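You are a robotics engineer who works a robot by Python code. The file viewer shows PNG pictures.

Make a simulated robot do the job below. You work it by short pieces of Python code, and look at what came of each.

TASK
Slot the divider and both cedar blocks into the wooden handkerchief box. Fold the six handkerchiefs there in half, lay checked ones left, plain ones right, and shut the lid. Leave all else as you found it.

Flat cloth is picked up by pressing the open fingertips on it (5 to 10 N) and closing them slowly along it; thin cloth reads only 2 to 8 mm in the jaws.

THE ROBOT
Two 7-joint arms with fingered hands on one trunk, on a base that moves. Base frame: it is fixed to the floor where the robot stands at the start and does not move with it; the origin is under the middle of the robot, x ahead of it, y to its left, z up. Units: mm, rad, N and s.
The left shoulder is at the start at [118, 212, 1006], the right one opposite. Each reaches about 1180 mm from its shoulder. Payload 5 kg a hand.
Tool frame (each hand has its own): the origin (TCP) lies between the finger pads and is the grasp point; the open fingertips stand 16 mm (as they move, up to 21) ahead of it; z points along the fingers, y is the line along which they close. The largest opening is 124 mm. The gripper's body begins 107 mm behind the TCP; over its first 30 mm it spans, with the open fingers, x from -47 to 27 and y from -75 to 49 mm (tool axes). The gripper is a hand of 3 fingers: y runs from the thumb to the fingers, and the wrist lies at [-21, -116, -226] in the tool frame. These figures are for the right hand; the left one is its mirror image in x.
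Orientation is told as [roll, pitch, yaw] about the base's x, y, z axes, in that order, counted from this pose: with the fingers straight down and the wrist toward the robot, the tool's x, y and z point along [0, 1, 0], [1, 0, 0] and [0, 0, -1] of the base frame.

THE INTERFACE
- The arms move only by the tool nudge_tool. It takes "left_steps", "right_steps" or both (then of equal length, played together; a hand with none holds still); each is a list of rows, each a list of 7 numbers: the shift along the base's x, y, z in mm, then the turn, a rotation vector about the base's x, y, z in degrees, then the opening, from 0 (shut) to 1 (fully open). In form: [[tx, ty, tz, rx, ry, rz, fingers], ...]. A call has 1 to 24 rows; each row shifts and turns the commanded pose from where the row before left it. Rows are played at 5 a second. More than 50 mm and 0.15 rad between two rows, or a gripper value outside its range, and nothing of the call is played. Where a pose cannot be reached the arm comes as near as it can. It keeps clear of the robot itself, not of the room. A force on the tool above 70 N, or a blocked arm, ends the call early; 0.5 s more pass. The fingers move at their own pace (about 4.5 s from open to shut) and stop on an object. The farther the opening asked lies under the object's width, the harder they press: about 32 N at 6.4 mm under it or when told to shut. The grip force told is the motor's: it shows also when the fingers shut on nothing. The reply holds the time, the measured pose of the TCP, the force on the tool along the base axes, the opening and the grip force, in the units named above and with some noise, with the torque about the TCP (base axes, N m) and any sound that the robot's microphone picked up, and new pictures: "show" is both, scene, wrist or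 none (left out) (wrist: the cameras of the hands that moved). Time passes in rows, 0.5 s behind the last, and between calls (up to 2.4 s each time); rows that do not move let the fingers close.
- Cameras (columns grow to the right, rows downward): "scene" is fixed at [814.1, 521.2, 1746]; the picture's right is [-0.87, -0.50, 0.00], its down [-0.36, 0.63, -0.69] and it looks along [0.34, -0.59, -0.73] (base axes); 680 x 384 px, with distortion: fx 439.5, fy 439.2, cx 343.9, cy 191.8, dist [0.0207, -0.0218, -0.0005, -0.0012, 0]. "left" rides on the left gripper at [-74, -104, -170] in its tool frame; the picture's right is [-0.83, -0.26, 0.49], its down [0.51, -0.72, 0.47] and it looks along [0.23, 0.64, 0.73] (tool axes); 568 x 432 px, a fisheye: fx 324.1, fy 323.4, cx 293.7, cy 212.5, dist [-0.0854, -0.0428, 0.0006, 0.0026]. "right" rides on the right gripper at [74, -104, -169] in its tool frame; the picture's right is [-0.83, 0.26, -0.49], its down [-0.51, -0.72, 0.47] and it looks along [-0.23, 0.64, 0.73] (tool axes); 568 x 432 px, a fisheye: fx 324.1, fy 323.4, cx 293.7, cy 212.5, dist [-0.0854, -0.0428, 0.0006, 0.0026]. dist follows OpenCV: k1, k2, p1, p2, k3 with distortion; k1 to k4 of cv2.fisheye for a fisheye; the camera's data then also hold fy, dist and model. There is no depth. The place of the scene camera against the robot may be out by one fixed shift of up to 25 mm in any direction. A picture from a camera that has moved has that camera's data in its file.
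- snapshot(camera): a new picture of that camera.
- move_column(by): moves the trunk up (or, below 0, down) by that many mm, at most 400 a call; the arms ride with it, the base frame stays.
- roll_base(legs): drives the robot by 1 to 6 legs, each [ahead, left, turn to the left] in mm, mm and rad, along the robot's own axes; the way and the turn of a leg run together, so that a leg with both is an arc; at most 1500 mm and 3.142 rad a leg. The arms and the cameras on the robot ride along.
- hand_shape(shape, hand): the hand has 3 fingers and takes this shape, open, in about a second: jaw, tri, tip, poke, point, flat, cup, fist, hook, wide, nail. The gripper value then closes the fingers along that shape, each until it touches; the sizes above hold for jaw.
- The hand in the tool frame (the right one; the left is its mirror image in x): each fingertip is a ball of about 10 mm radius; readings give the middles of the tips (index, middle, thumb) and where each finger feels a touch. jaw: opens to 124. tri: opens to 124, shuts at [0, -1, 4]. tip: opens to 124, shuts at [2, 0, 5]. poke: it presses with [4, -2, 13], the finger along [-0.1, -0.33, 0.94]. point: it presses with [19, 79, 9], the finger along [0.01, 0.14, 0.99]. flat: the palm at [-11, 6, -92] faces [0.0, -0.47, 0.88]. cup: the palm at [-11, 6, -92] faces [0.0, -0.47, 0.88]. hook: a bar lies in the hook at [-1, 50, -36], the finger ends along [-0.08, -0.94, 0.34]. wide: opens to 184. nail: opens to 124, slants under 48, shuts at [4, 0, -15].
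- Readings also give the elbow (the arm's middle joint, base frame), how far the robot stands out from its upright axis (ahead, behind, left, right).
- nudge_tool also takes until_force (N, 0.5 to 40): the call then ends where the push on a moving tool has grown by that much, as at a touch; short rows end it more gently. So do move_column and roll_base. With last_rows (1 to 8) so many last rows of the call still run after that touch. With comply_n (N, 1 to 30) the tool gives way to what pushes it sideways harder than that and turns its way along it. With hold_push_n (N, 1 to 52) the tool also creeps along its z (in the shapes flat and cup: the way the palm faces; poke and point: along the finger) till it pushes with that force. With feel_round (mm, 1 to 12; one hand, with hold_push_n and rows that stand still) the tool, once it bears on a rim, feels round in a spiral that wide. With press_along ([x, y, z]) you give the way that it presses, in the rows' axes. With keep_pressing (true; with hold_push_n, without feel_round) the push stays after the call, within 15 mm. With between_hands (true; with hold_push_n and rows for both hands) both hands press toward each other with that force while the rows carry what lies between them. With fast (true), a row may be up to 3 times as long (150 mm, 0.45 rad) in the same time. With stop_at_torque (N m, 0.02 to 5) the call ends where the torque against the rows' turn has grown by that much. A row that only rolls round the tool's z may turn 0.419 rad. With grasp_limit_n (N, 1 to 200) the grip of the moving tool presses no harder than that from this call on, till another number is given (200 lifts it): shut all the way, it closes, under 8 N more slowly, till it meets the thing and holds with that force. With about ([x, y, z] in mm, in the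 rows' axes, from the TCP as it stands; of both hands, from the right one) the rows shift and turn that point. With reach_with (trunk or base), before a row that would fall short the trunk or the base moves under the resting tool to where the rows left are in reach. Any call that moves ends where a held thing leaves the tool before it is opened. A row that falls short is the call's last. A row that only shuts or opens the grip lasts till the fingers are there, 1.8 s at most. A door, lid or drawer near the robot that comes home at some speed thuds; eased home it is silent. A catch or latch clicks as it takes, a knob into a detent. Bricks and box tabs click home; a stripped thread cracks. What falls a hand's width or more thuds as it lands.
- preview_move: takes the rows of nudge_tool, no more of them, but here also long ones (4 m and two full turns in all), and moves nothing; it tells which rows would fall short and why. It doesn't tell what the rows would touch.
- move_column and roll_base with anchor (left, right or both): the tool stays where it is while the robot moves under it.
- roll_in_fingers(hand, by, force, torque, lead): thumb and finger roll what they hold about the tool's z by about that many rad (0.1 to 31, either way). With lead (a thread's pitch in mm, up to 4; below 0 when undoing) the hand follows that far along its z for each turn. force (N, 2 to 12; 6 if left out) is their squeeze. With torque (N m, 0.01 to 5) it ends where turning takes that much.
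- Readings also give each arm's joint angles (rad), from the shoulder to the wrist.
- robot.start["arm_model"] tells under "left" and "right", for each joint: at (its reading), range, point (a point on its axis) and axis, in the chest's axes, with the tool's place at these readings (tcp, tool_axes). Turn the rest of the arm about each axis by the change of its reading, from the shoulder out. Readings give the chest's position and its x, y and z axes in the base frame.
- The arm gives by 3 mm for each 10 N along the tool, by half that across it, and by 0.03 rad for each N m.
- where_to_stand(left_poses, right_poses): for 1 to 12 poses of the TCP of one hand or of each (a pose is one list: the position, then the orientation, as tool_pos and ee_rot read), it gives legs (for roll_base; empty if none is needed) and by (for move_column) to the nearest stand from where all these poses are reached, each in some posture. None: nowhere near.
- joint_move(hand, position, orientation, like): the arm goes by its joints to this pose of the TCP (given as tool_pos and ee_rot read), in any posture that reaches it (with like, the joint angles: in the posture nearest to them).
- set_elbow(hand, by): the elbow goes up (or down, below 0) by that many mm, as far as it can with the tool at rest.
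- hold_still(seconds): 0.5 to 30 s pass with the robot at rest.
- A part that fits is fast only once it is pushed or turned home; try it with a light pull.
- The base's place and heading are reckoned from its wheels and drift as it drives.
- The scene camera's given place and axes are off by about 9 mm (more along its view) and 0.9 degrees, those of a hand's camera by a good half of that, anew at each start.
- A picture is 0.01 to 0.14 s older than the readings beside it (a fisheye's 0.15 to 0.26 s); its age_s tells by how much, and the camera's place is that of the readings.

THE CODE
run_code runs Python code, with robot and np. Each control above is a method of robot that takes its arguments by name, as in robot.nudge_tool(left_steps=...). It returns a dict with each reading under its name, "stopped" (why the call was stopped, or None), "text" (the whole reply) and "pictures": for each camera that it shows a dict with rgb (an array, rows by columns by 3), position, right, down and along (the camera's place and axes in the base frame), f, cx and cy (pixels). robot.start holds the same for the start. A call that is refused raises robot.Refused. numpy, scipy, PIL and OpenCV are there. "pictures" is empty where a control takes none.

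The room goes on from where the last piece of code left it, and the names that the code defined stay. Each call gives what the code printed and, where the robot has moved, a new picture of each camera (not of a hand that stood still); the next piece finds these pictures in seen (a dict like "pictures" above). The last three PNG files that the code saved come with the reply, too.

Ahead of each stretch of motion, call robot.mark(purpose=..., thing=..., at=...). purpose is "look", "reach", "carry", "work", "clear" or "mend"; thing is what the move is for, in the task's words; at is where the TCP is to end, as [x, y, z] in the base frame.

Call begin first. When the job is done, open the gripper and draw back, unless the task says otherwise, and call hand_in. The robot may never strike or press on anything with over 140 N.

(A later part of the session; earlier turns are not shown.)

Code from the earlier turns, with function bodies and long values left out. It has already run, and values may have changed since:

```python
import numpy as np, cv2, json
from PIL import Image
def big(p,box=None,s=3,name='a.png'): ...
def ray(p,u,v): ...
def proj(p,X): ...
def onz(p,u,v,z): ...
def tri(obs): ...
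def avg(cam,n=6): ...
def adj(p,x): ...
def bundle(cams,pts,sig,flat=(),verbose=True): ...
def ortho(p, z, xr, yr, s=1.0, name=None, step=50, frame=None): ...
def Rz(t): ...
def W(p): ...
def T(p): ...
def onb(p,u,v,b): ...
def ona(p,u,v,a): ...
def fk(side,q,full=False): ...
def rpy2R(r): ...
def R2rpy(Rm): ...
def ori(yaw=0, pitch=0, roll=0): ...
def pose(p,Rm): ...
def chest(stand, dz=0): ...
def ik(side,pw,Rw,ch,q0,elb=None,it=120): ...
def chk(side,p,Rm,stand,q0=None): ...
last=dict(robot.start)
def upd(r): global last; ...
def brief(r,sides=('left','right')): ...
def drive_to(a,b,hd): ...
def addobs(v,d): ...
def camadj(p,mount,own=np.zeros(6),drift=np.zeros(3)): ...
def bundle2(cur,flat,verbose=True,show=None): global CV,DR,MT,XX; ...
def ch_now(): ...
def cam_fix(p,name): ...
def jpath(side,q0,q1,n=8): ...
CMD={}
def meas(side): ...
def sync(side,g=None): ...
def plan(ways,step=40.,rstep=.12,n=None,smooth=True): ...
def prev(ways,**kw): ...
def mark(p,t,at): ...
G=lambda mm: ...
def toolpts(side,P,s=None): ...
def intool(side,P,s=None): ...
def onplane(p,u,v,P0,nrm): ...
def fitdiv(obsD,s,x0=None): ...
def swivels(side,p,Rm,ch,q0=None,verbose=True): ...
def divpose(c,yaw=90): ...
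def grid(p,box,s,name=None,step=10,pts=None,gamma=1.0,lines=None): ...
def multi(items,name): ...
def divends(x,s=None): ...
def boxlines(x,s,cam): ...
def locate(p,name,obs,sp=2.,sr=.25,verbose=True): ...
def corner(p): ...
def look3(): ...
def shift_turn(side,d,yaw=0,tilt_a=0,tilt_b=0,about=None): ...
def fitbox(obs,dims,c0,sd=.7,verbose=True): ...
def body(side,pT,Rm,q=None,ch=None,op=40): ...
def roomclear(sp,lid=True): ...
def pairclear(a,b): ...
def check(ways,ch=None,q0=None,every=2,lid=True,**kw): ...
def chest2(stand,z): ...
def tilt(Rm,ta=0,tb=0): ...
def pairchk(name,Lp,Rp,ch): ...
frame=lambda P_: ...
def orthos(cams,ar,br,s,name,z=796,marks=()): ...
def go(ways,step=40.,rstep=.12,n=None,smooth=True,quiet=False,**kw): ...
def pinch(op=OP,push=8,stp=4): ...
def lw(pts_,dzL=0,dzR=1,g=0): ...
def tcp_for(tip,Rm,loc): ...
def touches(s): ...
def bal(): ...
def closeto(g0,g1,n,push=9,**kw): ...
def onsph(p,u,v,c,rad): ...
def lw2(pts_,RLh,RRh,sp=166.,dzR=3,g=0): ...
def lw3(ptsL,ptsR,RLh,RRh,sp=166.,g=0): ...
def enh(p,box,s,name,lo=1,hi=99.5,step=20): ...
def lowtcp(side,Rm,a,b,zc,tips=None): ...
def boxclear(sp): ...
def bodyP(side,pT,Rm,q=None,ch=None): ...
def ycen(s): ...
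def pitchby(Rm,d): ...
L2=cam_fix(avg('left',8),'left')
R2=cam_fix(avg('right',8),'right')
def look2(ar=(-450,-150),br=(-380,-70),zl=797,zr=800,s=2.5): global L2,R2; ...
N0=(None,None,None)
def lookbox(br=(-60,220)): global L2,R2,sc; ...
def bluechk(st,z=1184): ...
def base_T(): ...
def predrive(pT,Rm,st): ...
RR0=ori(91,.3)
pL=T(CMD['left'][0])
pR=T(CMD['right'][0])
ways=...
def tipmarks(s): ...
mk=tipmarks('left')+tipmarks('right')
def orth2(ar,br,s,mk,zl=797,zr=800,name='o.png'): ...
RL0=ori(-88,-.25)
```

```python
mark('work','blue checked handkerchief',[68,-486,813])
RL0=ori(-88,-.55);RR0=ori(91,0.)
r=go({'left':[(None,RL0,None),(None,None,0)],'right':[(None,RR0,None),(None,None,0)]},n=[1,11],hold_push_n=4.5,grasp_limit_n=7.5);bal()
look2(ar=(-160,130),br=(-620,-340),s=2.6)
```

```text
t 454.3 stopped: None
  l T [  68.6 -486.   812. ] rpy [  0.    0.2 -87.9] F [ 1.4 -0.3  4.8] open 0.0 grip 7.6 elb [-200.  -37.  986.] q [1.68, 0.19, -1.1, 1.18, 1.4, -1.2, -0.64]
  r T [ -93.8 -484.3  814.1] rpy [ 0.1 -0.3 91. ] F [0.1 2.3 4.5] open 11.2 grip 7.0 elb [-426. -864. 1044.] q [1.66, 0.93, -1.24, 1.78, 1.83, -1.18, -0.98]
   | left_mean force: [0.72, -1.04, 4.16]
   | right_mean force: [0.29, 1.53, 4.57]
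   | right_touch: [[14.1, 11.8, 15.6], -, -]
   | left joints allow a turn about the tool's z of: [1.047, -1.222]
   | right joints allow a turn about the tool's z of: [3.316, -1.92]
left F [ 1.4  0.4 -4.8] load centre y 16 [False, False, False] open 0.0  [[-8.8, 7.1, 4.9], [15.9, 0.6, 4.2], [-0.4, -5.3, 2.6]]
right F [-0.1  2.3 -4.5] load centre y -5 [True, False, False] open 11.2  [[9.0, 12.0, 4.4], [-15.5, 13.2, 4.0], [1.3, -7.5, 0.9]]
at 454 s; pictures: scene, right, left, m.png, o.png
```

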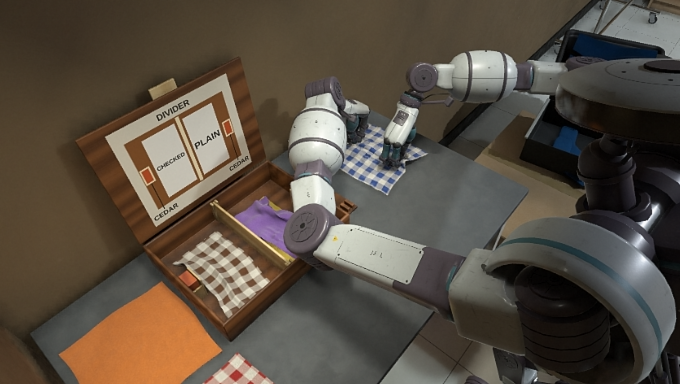

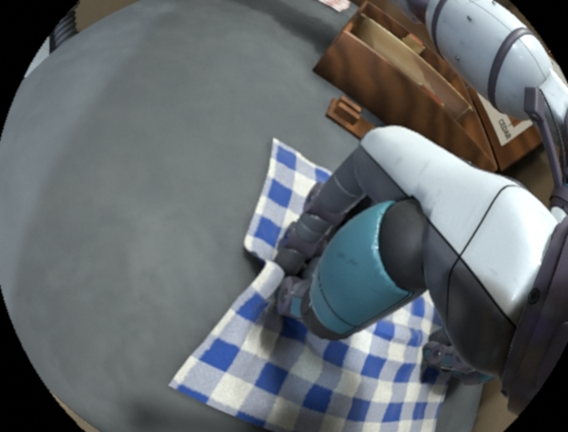

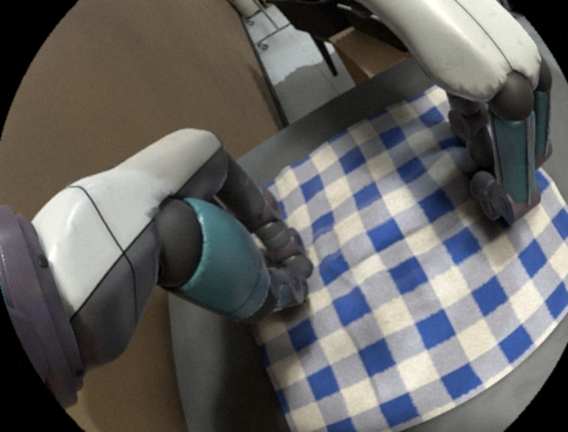

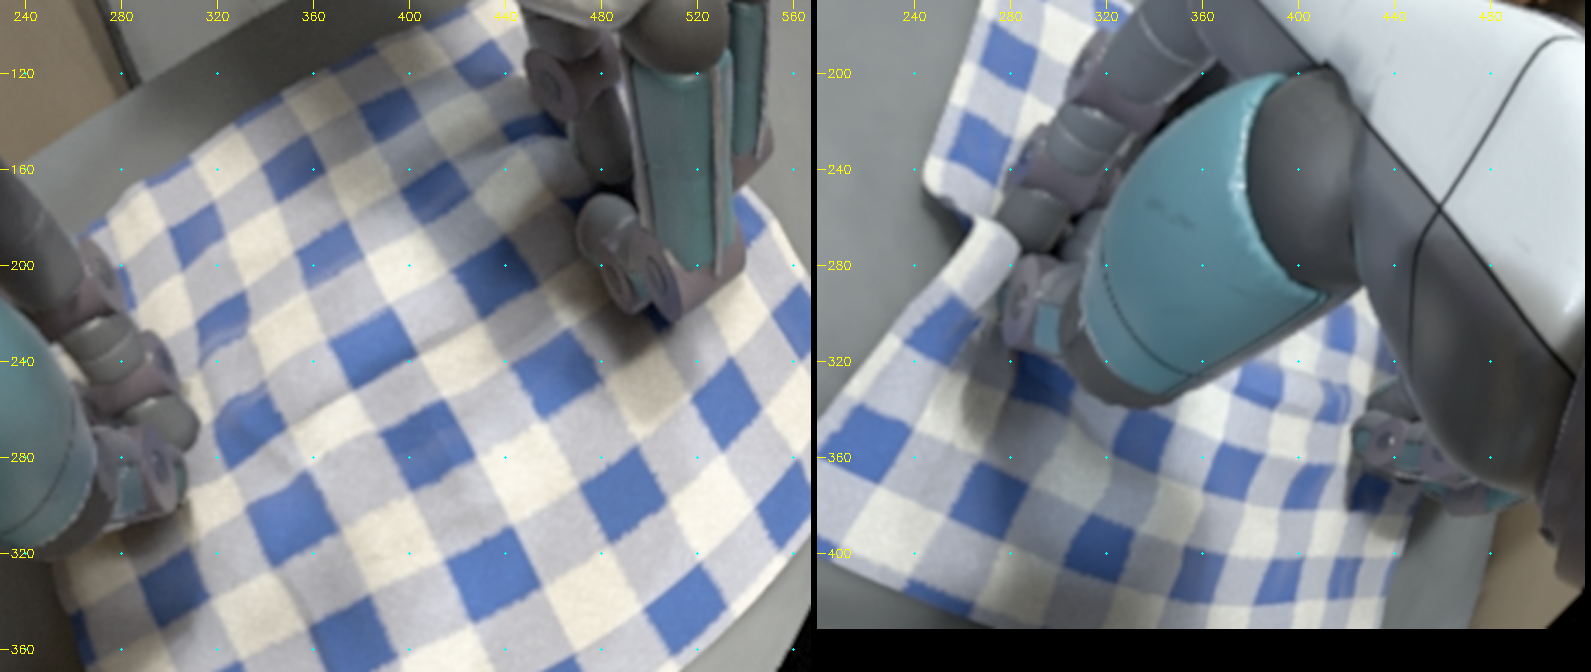

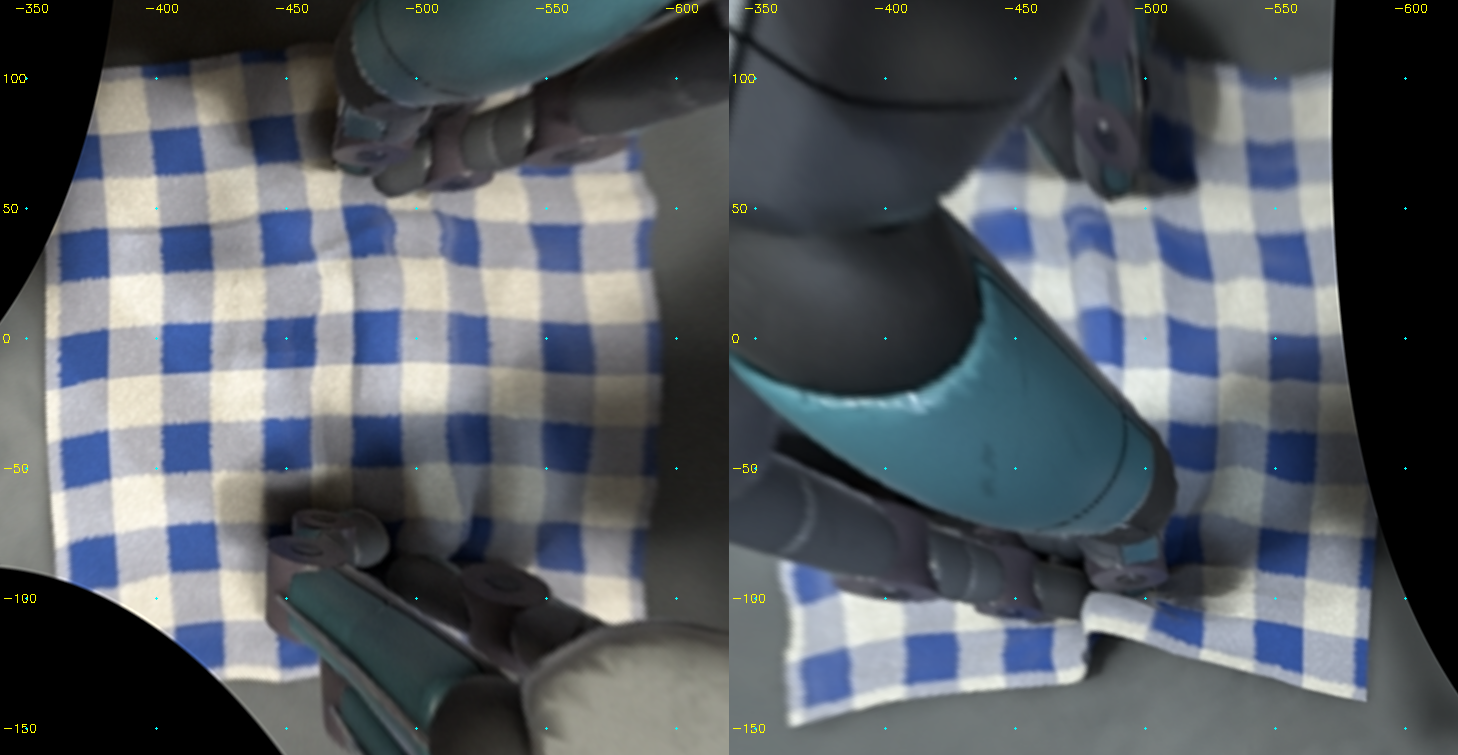

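```python
mark('mend','blue checked handkerchief',[68,-486,813])
r=go({'left':[(None,None,G(42))],'right':[(None,None,G(42))]},n=[10],hold_push_n=3.5,grasp_limit_n=200);bal()
look2(ar=(-160,130),br=(-620,-340),s=2.6)
mk=tipmarks('left')+tipmarks('right');print(np.round(mk));orth2((-160,130),(-620,-340),2.6,mk)
```

```text
t 458.6 stopped: None
  l T [  68.2 -486.4  812.1] rpy [  0.    0.2 -88. ] F [-0.3 -0.6  3.6] open 43.1 grip 0.0 elb [-200.  -37.  986.] q [1.68, 0.19, -1.1, 1.18, 1.39, -1.2, -0.64]
  r T [ -93.6 -486.2  815.7] rpy [ 0.  -0.3 91. ] F [ 0.4 -2.8  4.6] open 42.2 grip 0.0 elb [-427. -866. 1044.] q [1.66, 0.93, -1.24, 1.78, 1.83, -1.18, -0.98]
   | left_mean force: [0.15, 0.95, 3.84]
   | left_touch: [[-14.2, 30.9, 16.0], -, [-5.8, -37.3, 16.5]]
   | right_mean force: [-0.15, -1.13, 4.0]
   | right_touch: [[13.3, 30.7, 16.7], -, -]
   | left joints allow a turn about the tool's z of: [1.047, -1.222]
   | right joints allow a turn about the tool's z of: [3.316, -1.92]
left F [-0.3  0.5 -3.6] load centre y 27 [True, False, True] open 43.1  [[-9.6, 30.4, 4.6], [16.0, 31.5, 4.8], [0.0, -32.3, 2.8]]
right F [-0.4 -2.8 -4.6] load centre y 27 [True, False, False] open 42.2  [[8.6, 29.9, 5.0], [-15.3, 30.4, 5.2], [0.5, -32.4, 3.5]]
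[[  57. -519.  796.]
 [  82. -518.  796.]
 [  63. -450.  796.]
 [-106. -455.  800.]
 [ -81. -454.  800.]
 [ -97. -522.  800.]]
at 459 s; pictures: scene, right, left, m.png, o.png
```

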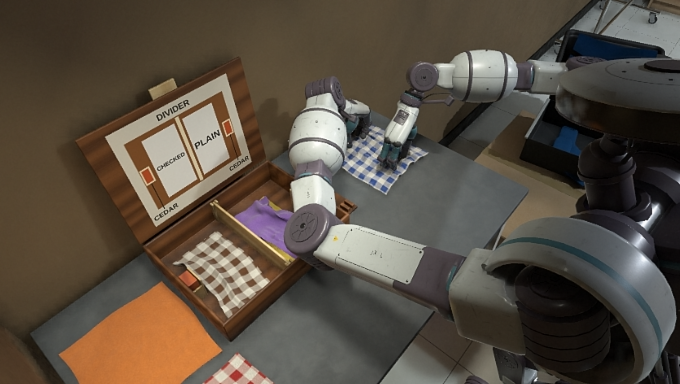

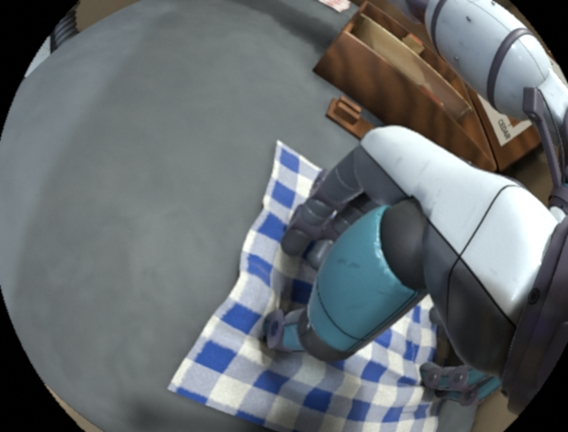

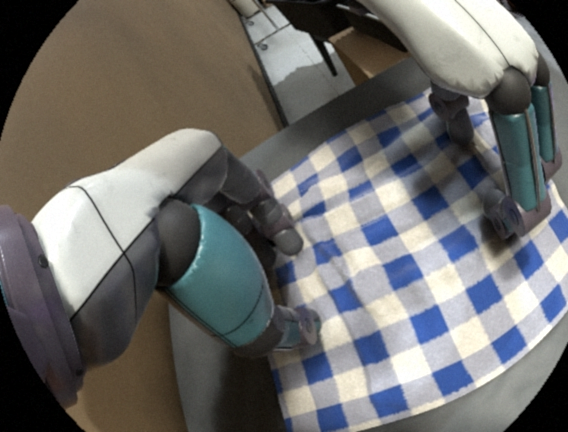

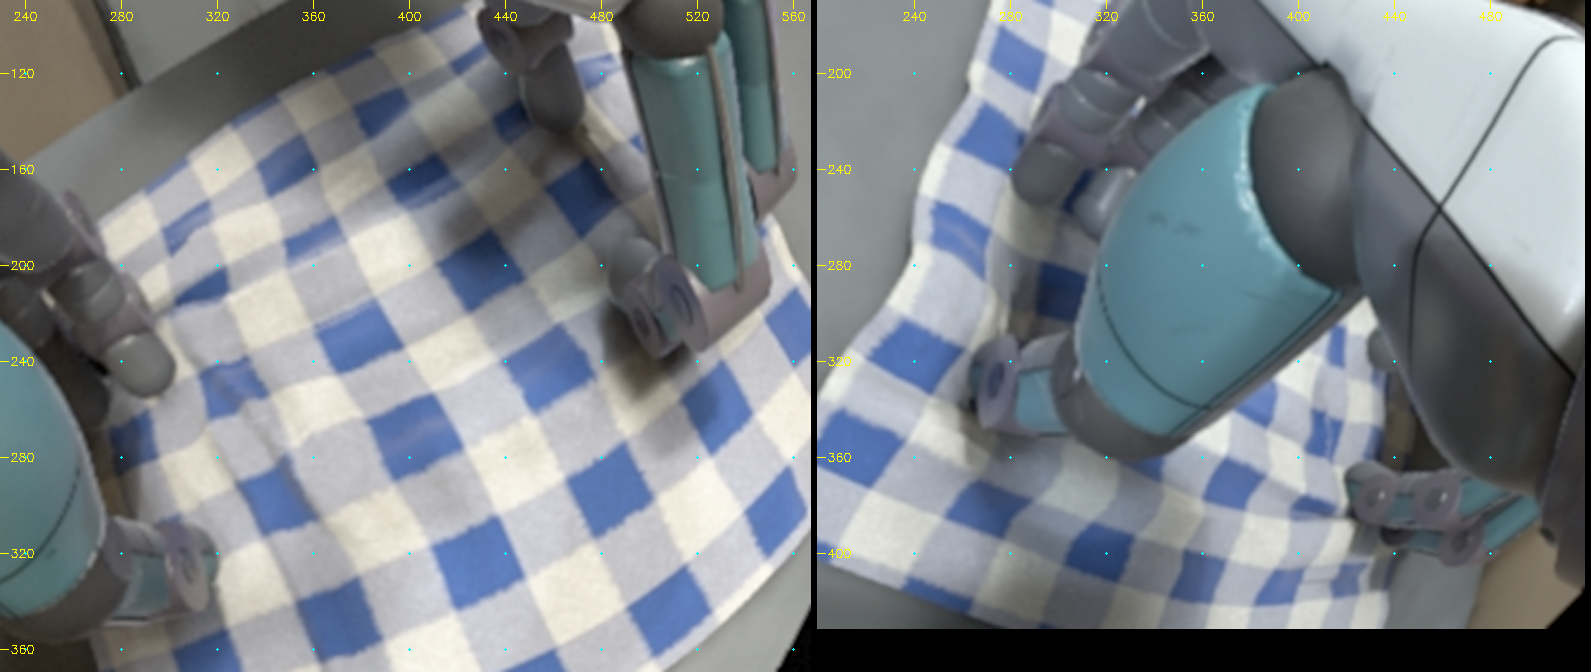

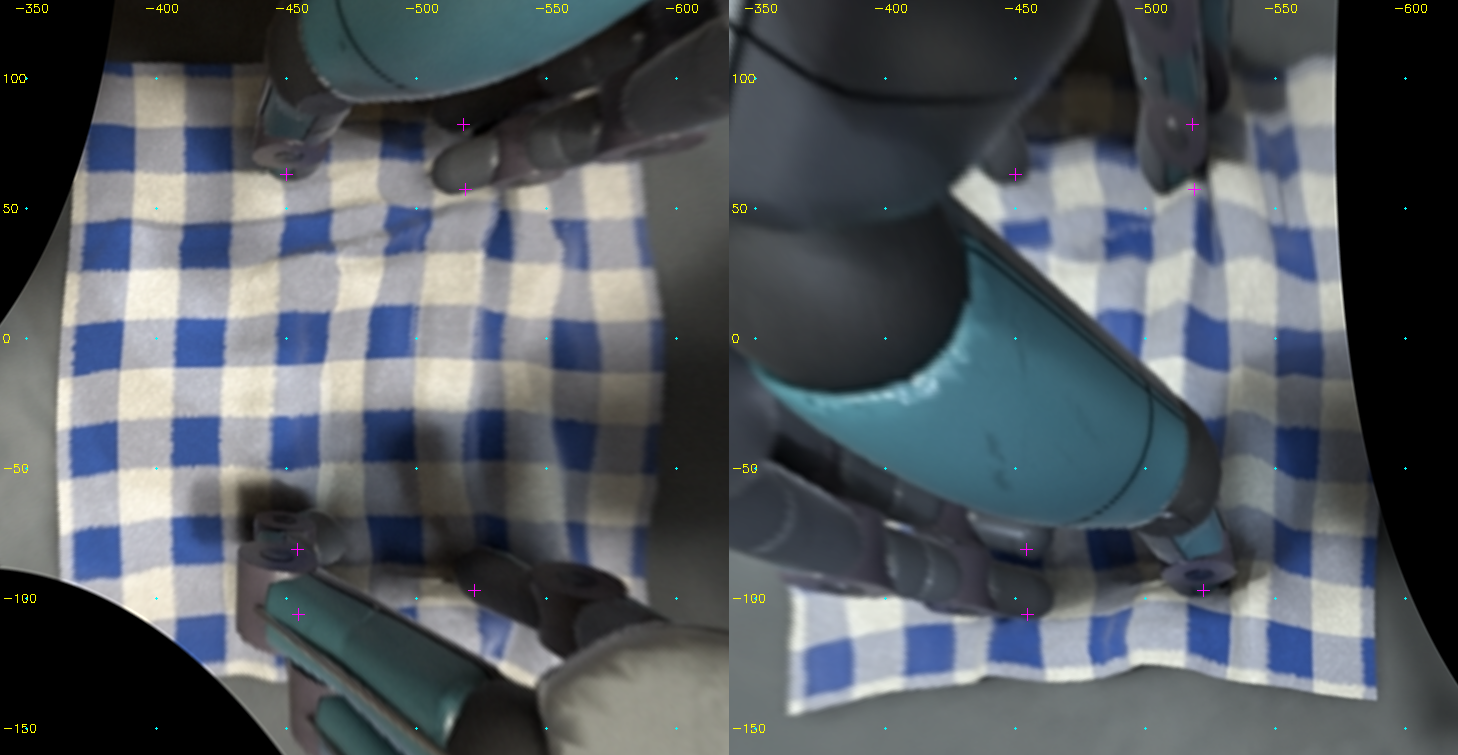

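```python
pL=T(CMD['left'][0]);RL0=ori(-88,.0);RR0=ori(91,.4)
r=go({'left':[(pL+[0,0,9],RL0,None),([68.5,-501,821],None,None),([68.5,-501.5,815],None,None)]},n=[2,2,2],quiet=True)
r=go({'left':[N0],'right':[(None,RR0,None)]},n=[4],hold_push_n=6);bal()
look2(ar=(-160,130),br=(-620,-340),s=2.6)
mk=tipmarks('left')+tipmarks('right');print(np.round(mk));orth2((-160,130),(-620,-340),2.6,mk)
```

```text
t 461.6 stopped: None
  l T [  69.1 -500.9  812.4] rpy [  0.   0. -88.] F [0.  0.4 6. ] open 42.4 grip 0.0 elb [-199.  -51.  986.] q [1.69, 0.16, -1.09, 1.15, 1.38, -1.2, -0.65]
  r T [ -93.9 -484.5  814.5] rpy [ 0.  -0.3 91. ] F [0.5 1.5 3.5] open 38.5 grip 0.0 elb [-426. -864. 1043.] q [1.66, 0.93, -1.24, 1.78, 1.82, -1.18, -0.98]
   | left_touch: [[-13.3, 32.1, 17.4], -, -]
   | right_touch: [[14.1, 28.0, 15.0], -, -]
   | left joints allow a turn about the tool's z of: [1.047, -1.222]
   | right joints allow a turn about the tool's z of: [3.316, -1.745]
left F [ 0.  -0.4 -6. ] load centre y 48 [True, False, False] open 42.4  [[-9.3, 29.6, 5.1], [16.2, 29.9, 4.8], [0.0, -32.3, 2.8]]
right F [-0.6  1.5 -3.5] load centre y 14 [True, False, False] open 38.5  [[8.3, 27.9, 4.2], [-15.9, 27.5, 4.6], [0.8, -21.5, 0.6]]
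[[  58. -533.  796.]
 [  83. -532.  796.]
 [  64. -465.  796.]
 [-106. -455.  799.]
 [ -81. -454.  799.]
 [ -97. -519.  798.]]
at 462 s; pictures: scene, right, left, m.png, o.png
```

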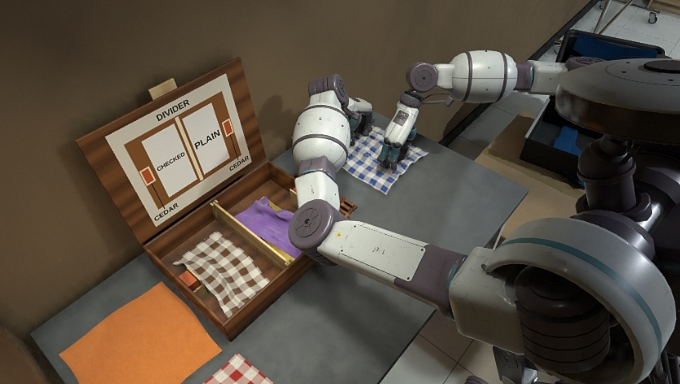

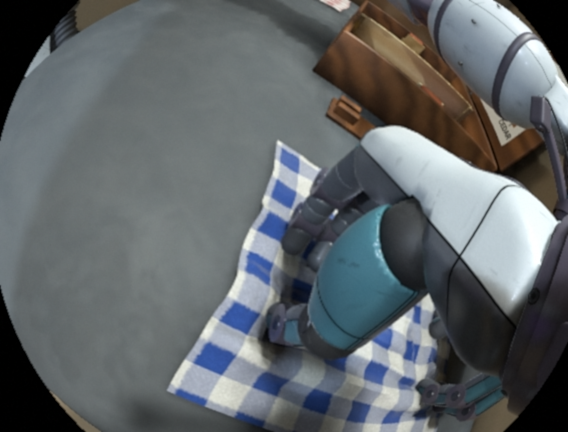

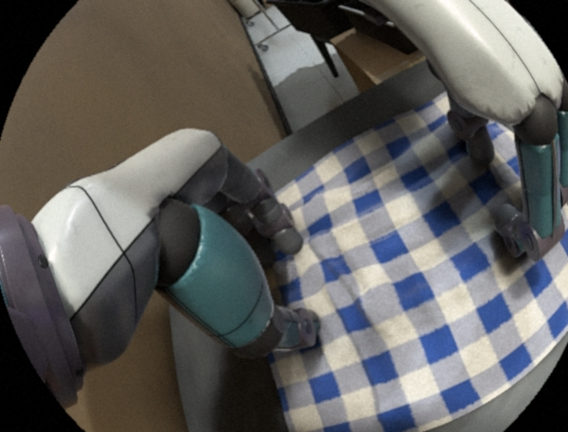

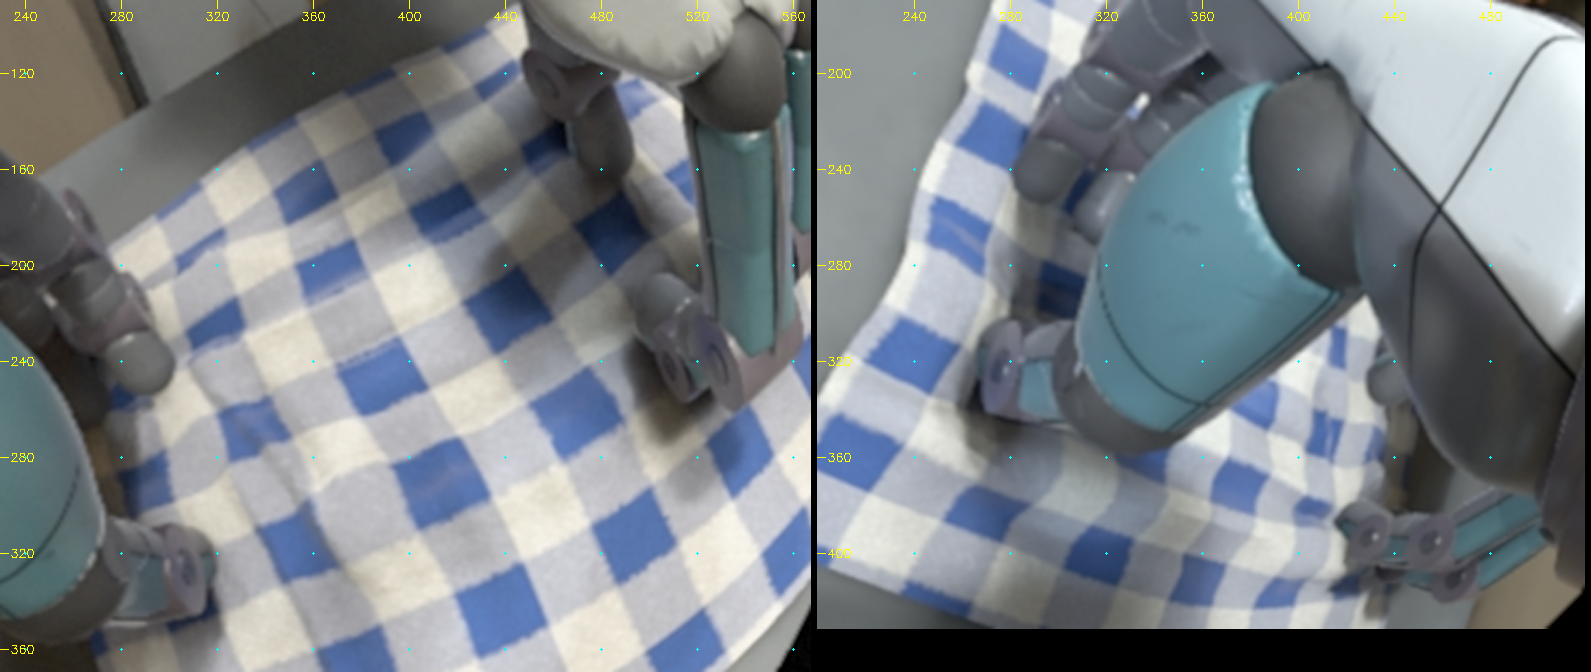

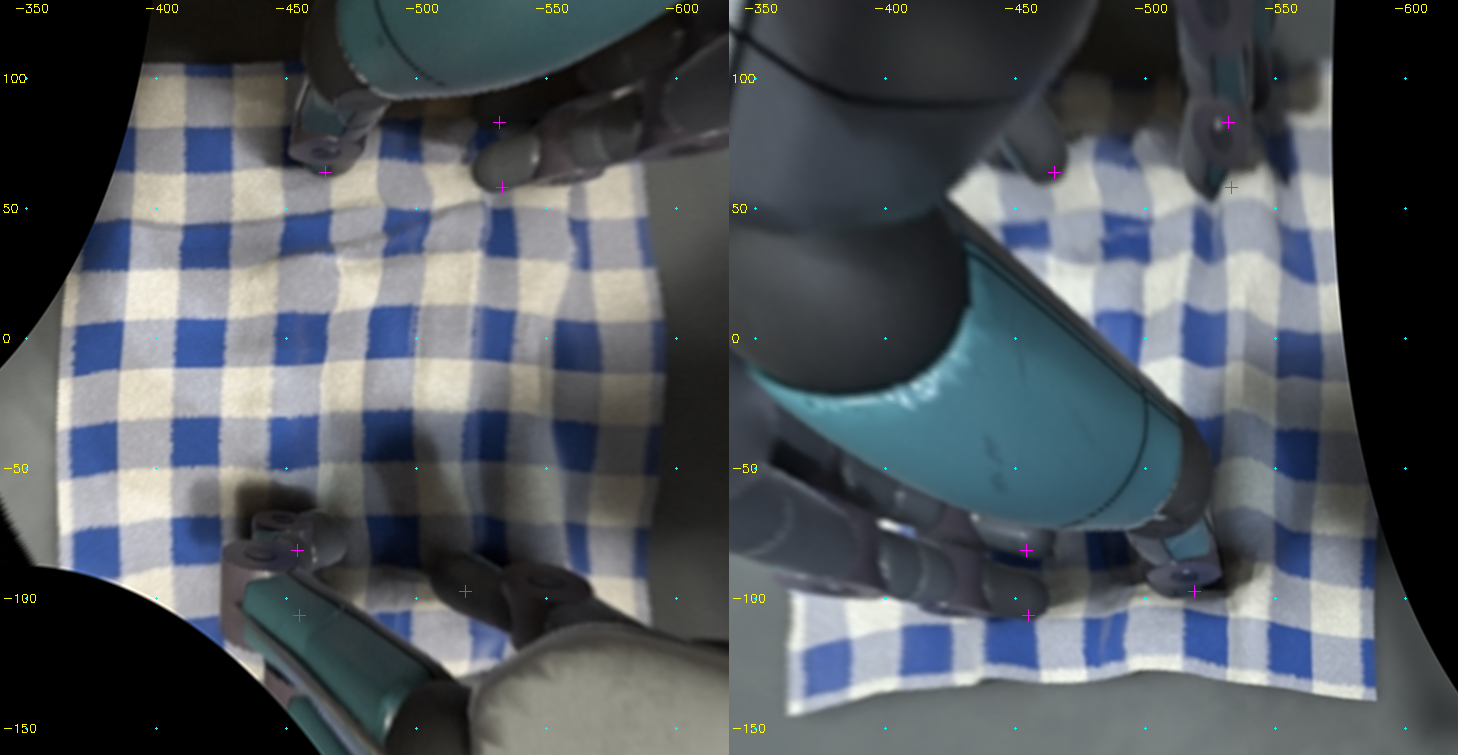

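```python
RL0=ori(-88,.8);RR0=ori(91,.8)
r=go({'left':[(None,RL0,None)],'right':[(None,RR0,None)]},n=[4],hold_push_n=6);bal()
```

```text
t 462.9 stopped: None
  l T [  68.7 -501.3  812.9] rpy [ -0.1  -0.7 -87.9] F [0.6 0.6 6.1] open 41.9 grip 0.1 elb [-201.  -49.  984.] q [1.68, 0.16, -1.08, 1.16, 1.39, -1.2, -0.65]
  r T [ -94.1 -485.2  816. ] rpy [ 0.2 -0.5 91. ] F [0.6 0.8 6.2] open 43.6 grip 0.0 elb [-426. -864. 1043.] q [1.66, 0.93, -1.23, 1.78, 1.83, -1.19, -0.98]
   | left_touch: [-, -, [-4.6, -36.6, 17.0]]
   | right_touch: [-, -, [4.4, -38.5, 15.8]]
   | left joints allow a turn about the tool's z of: [1.047, -1.222]
   | right joints allow a turn about the tool's z of: [3.316, -1.92]
left F [ 0.6 -0.5 -6.1] load centre y -25 [False, False, True] open 41.9  [[-8.2, 31.4, 4.3], [16.2, 29.9, 4.8], [-0.4, -31.8, 4.3]]
right F [-0.6  0.9 -6.2] load centre y -36 [False, False, True] open 43.6  [[9.4, 33.2, 5.5], [-16.0, 30.0, 5.5], [-0.3, -33.2, 3.7]]
at 463 s; pictures: scene, right
```

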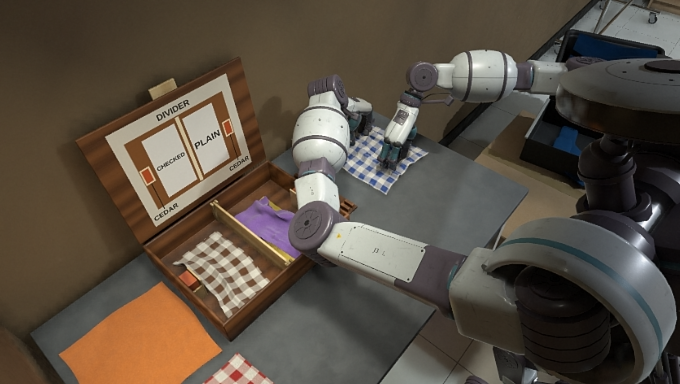

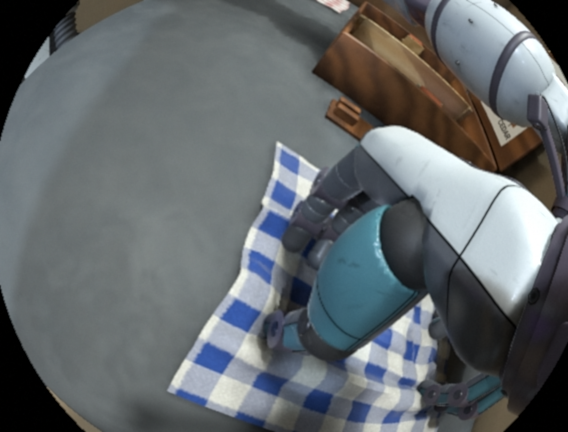

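```python
RL0=ori(-88,.42);RR0=ori(91,.35)
r=go({'left':[(None,RL0,None)],'right':[(None,RR0,None)]},n=[4],hold_push_n=9);bal()
```

```text
t 464.4 stopped: None
  l T [  68.7 -501.1  812.2] rpy [ -0.1  -0.3 -87.9] F [ 0.1 -0.1  7.5] open 43.0 grip 0.1 elb [-200.  -50.  985.] q [1.68, 0.16, -1.09, 1.15, 1.39, -1.2, -0.65]
  r T [ -94.  -485.6  815.6] rpy [ 0.2 -0.4 91. ] F [0.6 0.3 7.8] open 43.3 grip 0.1 elb [-426. -864. 1043.] q [1.66, 0.93, -1.23, 1.77, 1.83, -1.19, -0.98]
   | left_touch: [-, -, [-4.5, -35.9, 16.1]]
   | right_touch: [[13.6, 32.3, 15.5], -, [4.9, -36.8, 16.3]]
   | left joints allow a turn about the tool's z of: [1.047, -1.222]
   | right joints allow a turn about the tool's z of: [3.316, -1.745]
left F [ 0.1  0.1 -7.5] load centre y -27 [False, False, True] open 43.0  [[-8.8, 31.3, 5.4], [16.2, 29.9, 4.8], [0.5, -31.9, 3.1]]
right F [-0.5  0.4 -7.8] load centre y -1 [True, False, True] open 43.3  [[9.3, 29.5, 5.0], [-16.0, 30.0, 5.5], [-0.1, -32.5, 3.1]]
at 464 s; pictures: scene
```

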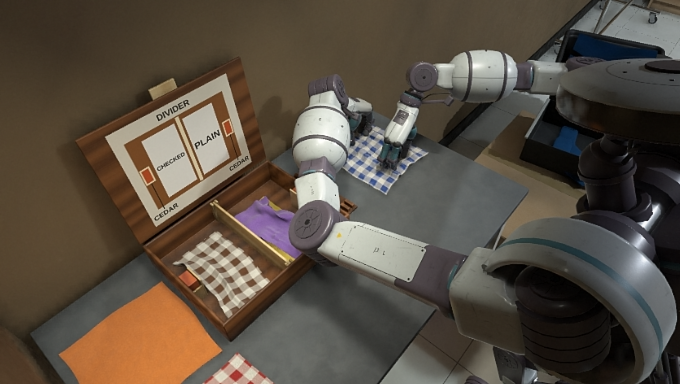

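```python
RL0=ori(-88,0.0)
r=go({'left':[(None,RL0,None)],'right':[N0]},n=[3],hold_push_n=9);bal()
```

```text
t 465.2 stopped: None
  l T [  68.5 -501.4  812. ] rpy [ -0.1  -0.2 -88. ] F [ 1.1 -0.8  7.7] open 43.3 grip 0.0 elb [-200.  -51.  985.] q [1.68, 0.16, -1.09, 1.15, 1.38, -1.2, -0.65]
  r T [ -94.2 -485.7  815.5] rpy [ 0.1 -0.3 91. ] F [ 0.9 -1.4 10.2] open 43.4 grip 0.0 elb [-426. -864. 1043.] q [1.66, 0.93, -1.23, 1.78, 1.83, -1.19, -0.98]
   | left_touch: [[-14.5, 31.7, 15.7], -, [-5.0, -37.4, 16.6]]
   | right_touch: [[14.0, 31.6, 15.7], -, [5.2, -36.6, 15.6]]
   | left joints allow a turn about the tool's z of: [1.047, -1.222]
   | right joints allow a turn about the tool's z of: [3.316, -1.745]
left F [ 1.   0.9 -7.7] load centre y -9 [True, False, True] open 43.3  [[-9.4, 30.2, 5.6], [16.2, 29.9, 4.8], [0.5, -31.9, 3.1]]
right F [ -0.8  -1.3 -10.2] load centre y -10 [True, False, True] open 43.4  [[8.2, 30.0, 5.2], [-16.0, 30.0, 5.5], [-0.1, -32.5, 3.1]]
at 465 s; pictures: scene
```

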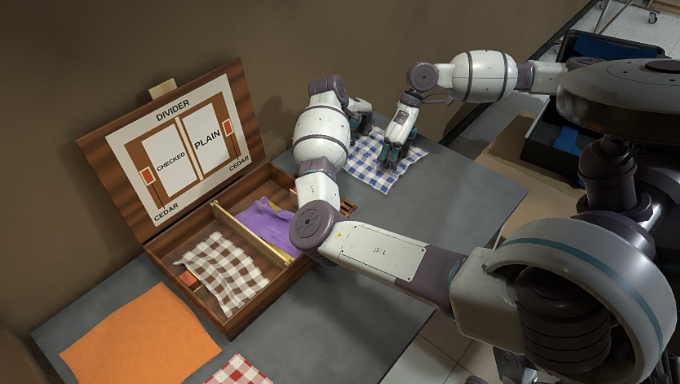

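```python
mark('work','blue checked handkerchief',[68,-501,812])
r=go({'left':[(None,None,0)],'right':[(None,None,0)]},n=[10],hold_push_n=8,grasp_limit_n=15);bal()
look2(ar=(-160,130),br=(-620,-340),s=2.6)
```

```text
t 470.5 stopped: None
  l T [  68.4 -502.6  809.9] rpy [  0.   -0.4 -87.9] F [ 1.3 -3.   7.8] open 4.3 grip 15.0 elb [-200.  -51.  983.] q [1.68, 0.16, -1.09, 1.15, 1.38, -1.2, -0.65]
  r T [ -93.8 -486.8  816. ] rpy [ 0.1 -0.2 91. ] F [-0.3 -2.7  8. ] open 0.0 grip 15.3 elb [-426. -864. 1044.] q [1.66, 0.93, -1.23, 1.78, 1.82, -1.19, -0.98]
   | left_mean force: [-0.05, -2.27, 8.27]
   | right_mean force: [-0.49, -2.74, 7.72]
   | left joints allow a turn about the tool's z of: [0.873, -1.222]
   | right joints allow a turn about the tool's z of: [3.316, -1.745]
left F [ 1.2  3.1 -7.8] load centre y 18 [False, False, False] open 4.3  [[-9.0, 11.0, 2.5], [15.4, -2.4, 2.4], [-2.5, -4.0, 0.2]]
right F [ 0.4 -2.7 -8. ] load centre y -19 [False, False, False] open 0.0  [[9.3, 2.8, 4.7], [-15.1, -0.1, 2.5], [-0.8, -9.1, 3.8]]
at 470 s; pictures: scene, right, left, m.png, o.png
```

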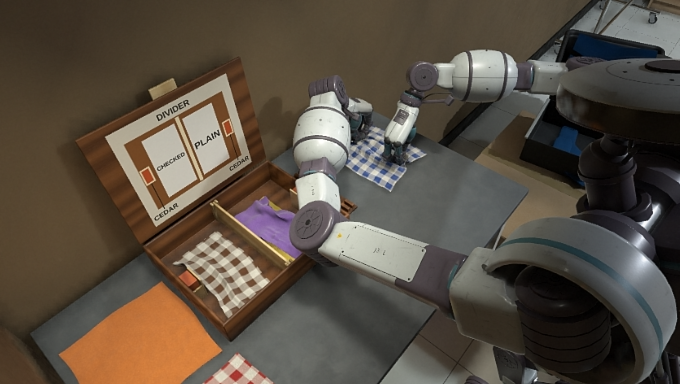

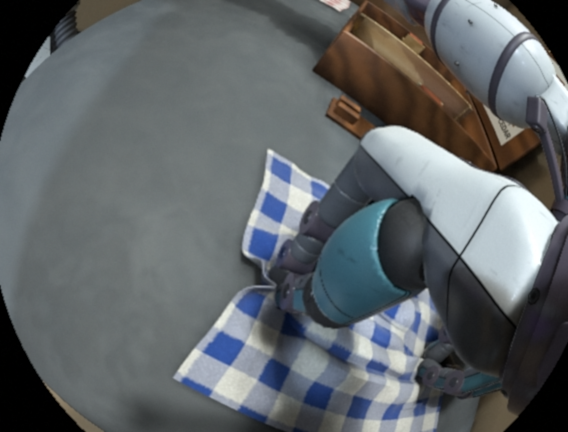

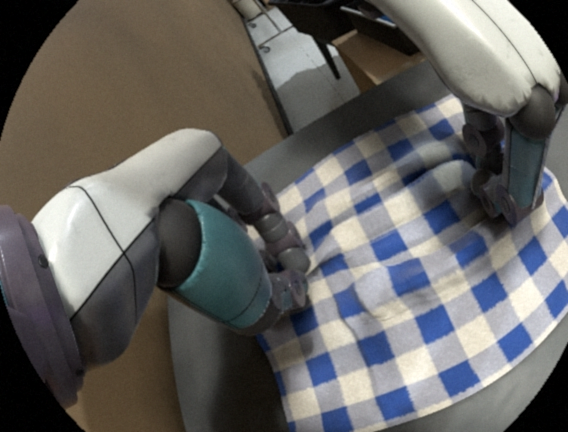

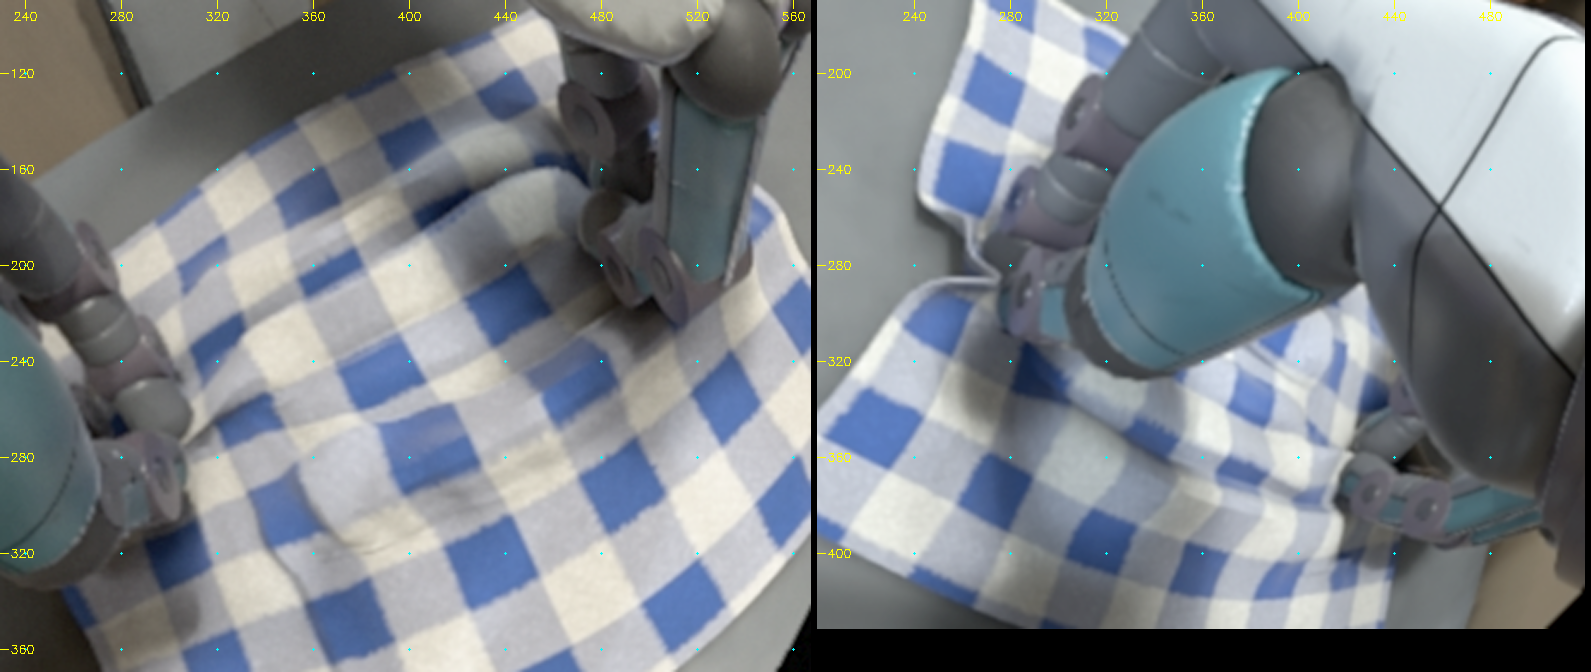

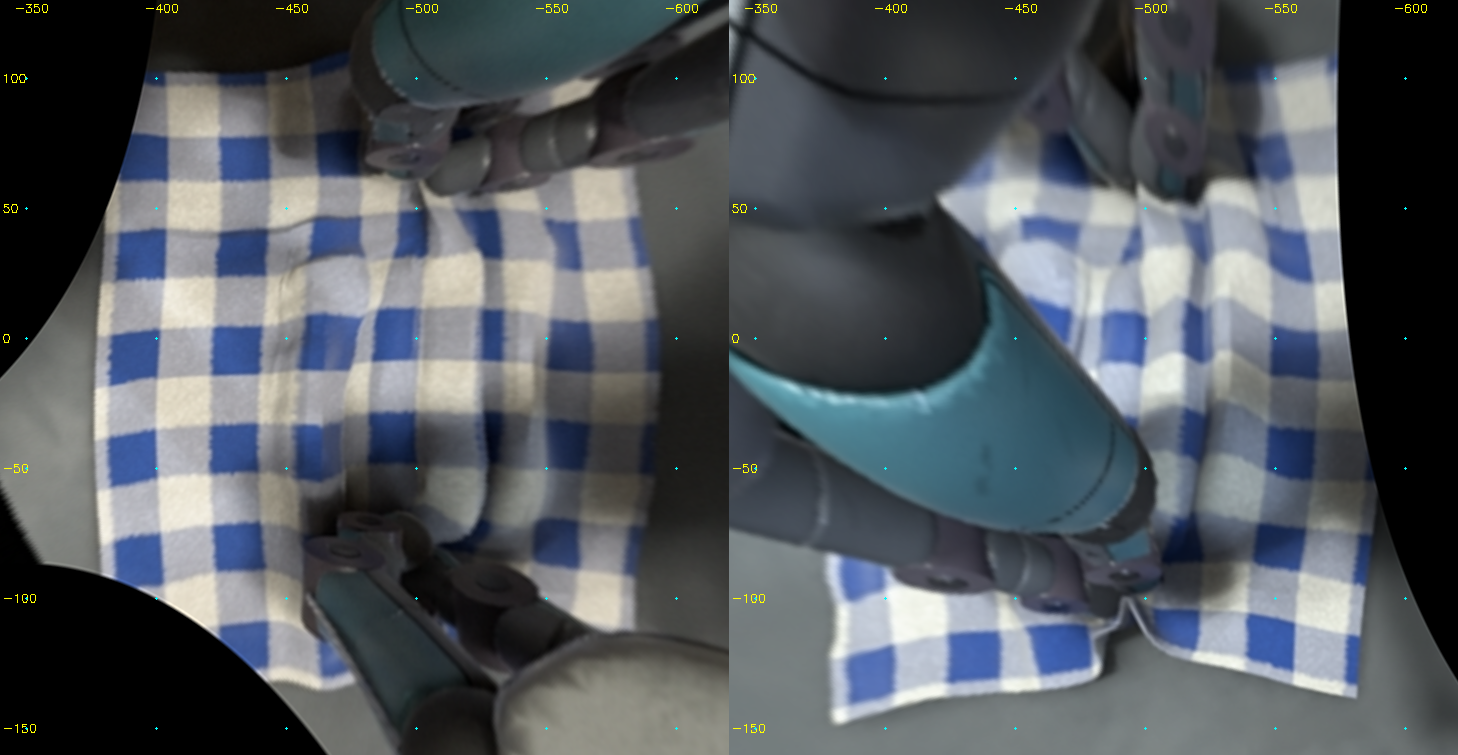

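```python
pL=T(CMD['left'][0]);pR=T(CMD['right'][0])
r=go({'left':[([pL[0],pL[1],827],None,0)],'right':[([pR[0],pR[1],831],None,0)]},n=[4],grasp_limit_n=7.5);bal()
look2(ar=(-160,130),br=(-620,-340),s=2.6)
```

```text
t 471.6 stopped: stopped in row 4 (left hand): the held thing left the tool; the commanded pose is now the measured one
  l T [  70.  -500.8  824.9] rpy [  0.   -0.1 -87.9] F [ 0.5  0.3 -0.1] open 0.0 grip 0.0 elb [-198.  -50.  990.] q [1.7, 0.16, -1.08, 1.16, 1.38, -1.22, -0.63]
  r T [ -94.1 -485.5  829.4] rpy [ 0.2 -0.4 91. ] F [ 0.2 -0.2  0.2] open 0.0 grip 7.3 elb [-426. -866. 1048.] q [1.67, 0.93, -1.22, 1.79, 1.83, -1.2, -0.96]
   | left joints allow a turn about the tool's z of: [1.047, -1.222]
   | right joints allow a turn about the tool's z of: [3.316, -1.745]
   | stopped in row 4 (left hand): the held thing left the tool; the commanded pose is now the measured one
left F [ 0.5 -0.3  0.1] load centre y nan [False, False, False] open 0.0  [[-8.6, 13.3, 4.9], [14.5, 0.3, 5.8], [-0.9, -8.9, 2.6]]
right F [-0.2 -0.2 -0.2] load centre y nan [False, False, False] open 0.0  [[7.7, 0.5, 3.5], [-15.4, 0.5, 3.9], [-2.3, -10.0, 4.9]]
at 473 s; pictures: scene, right, left, m.png, o.png
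```

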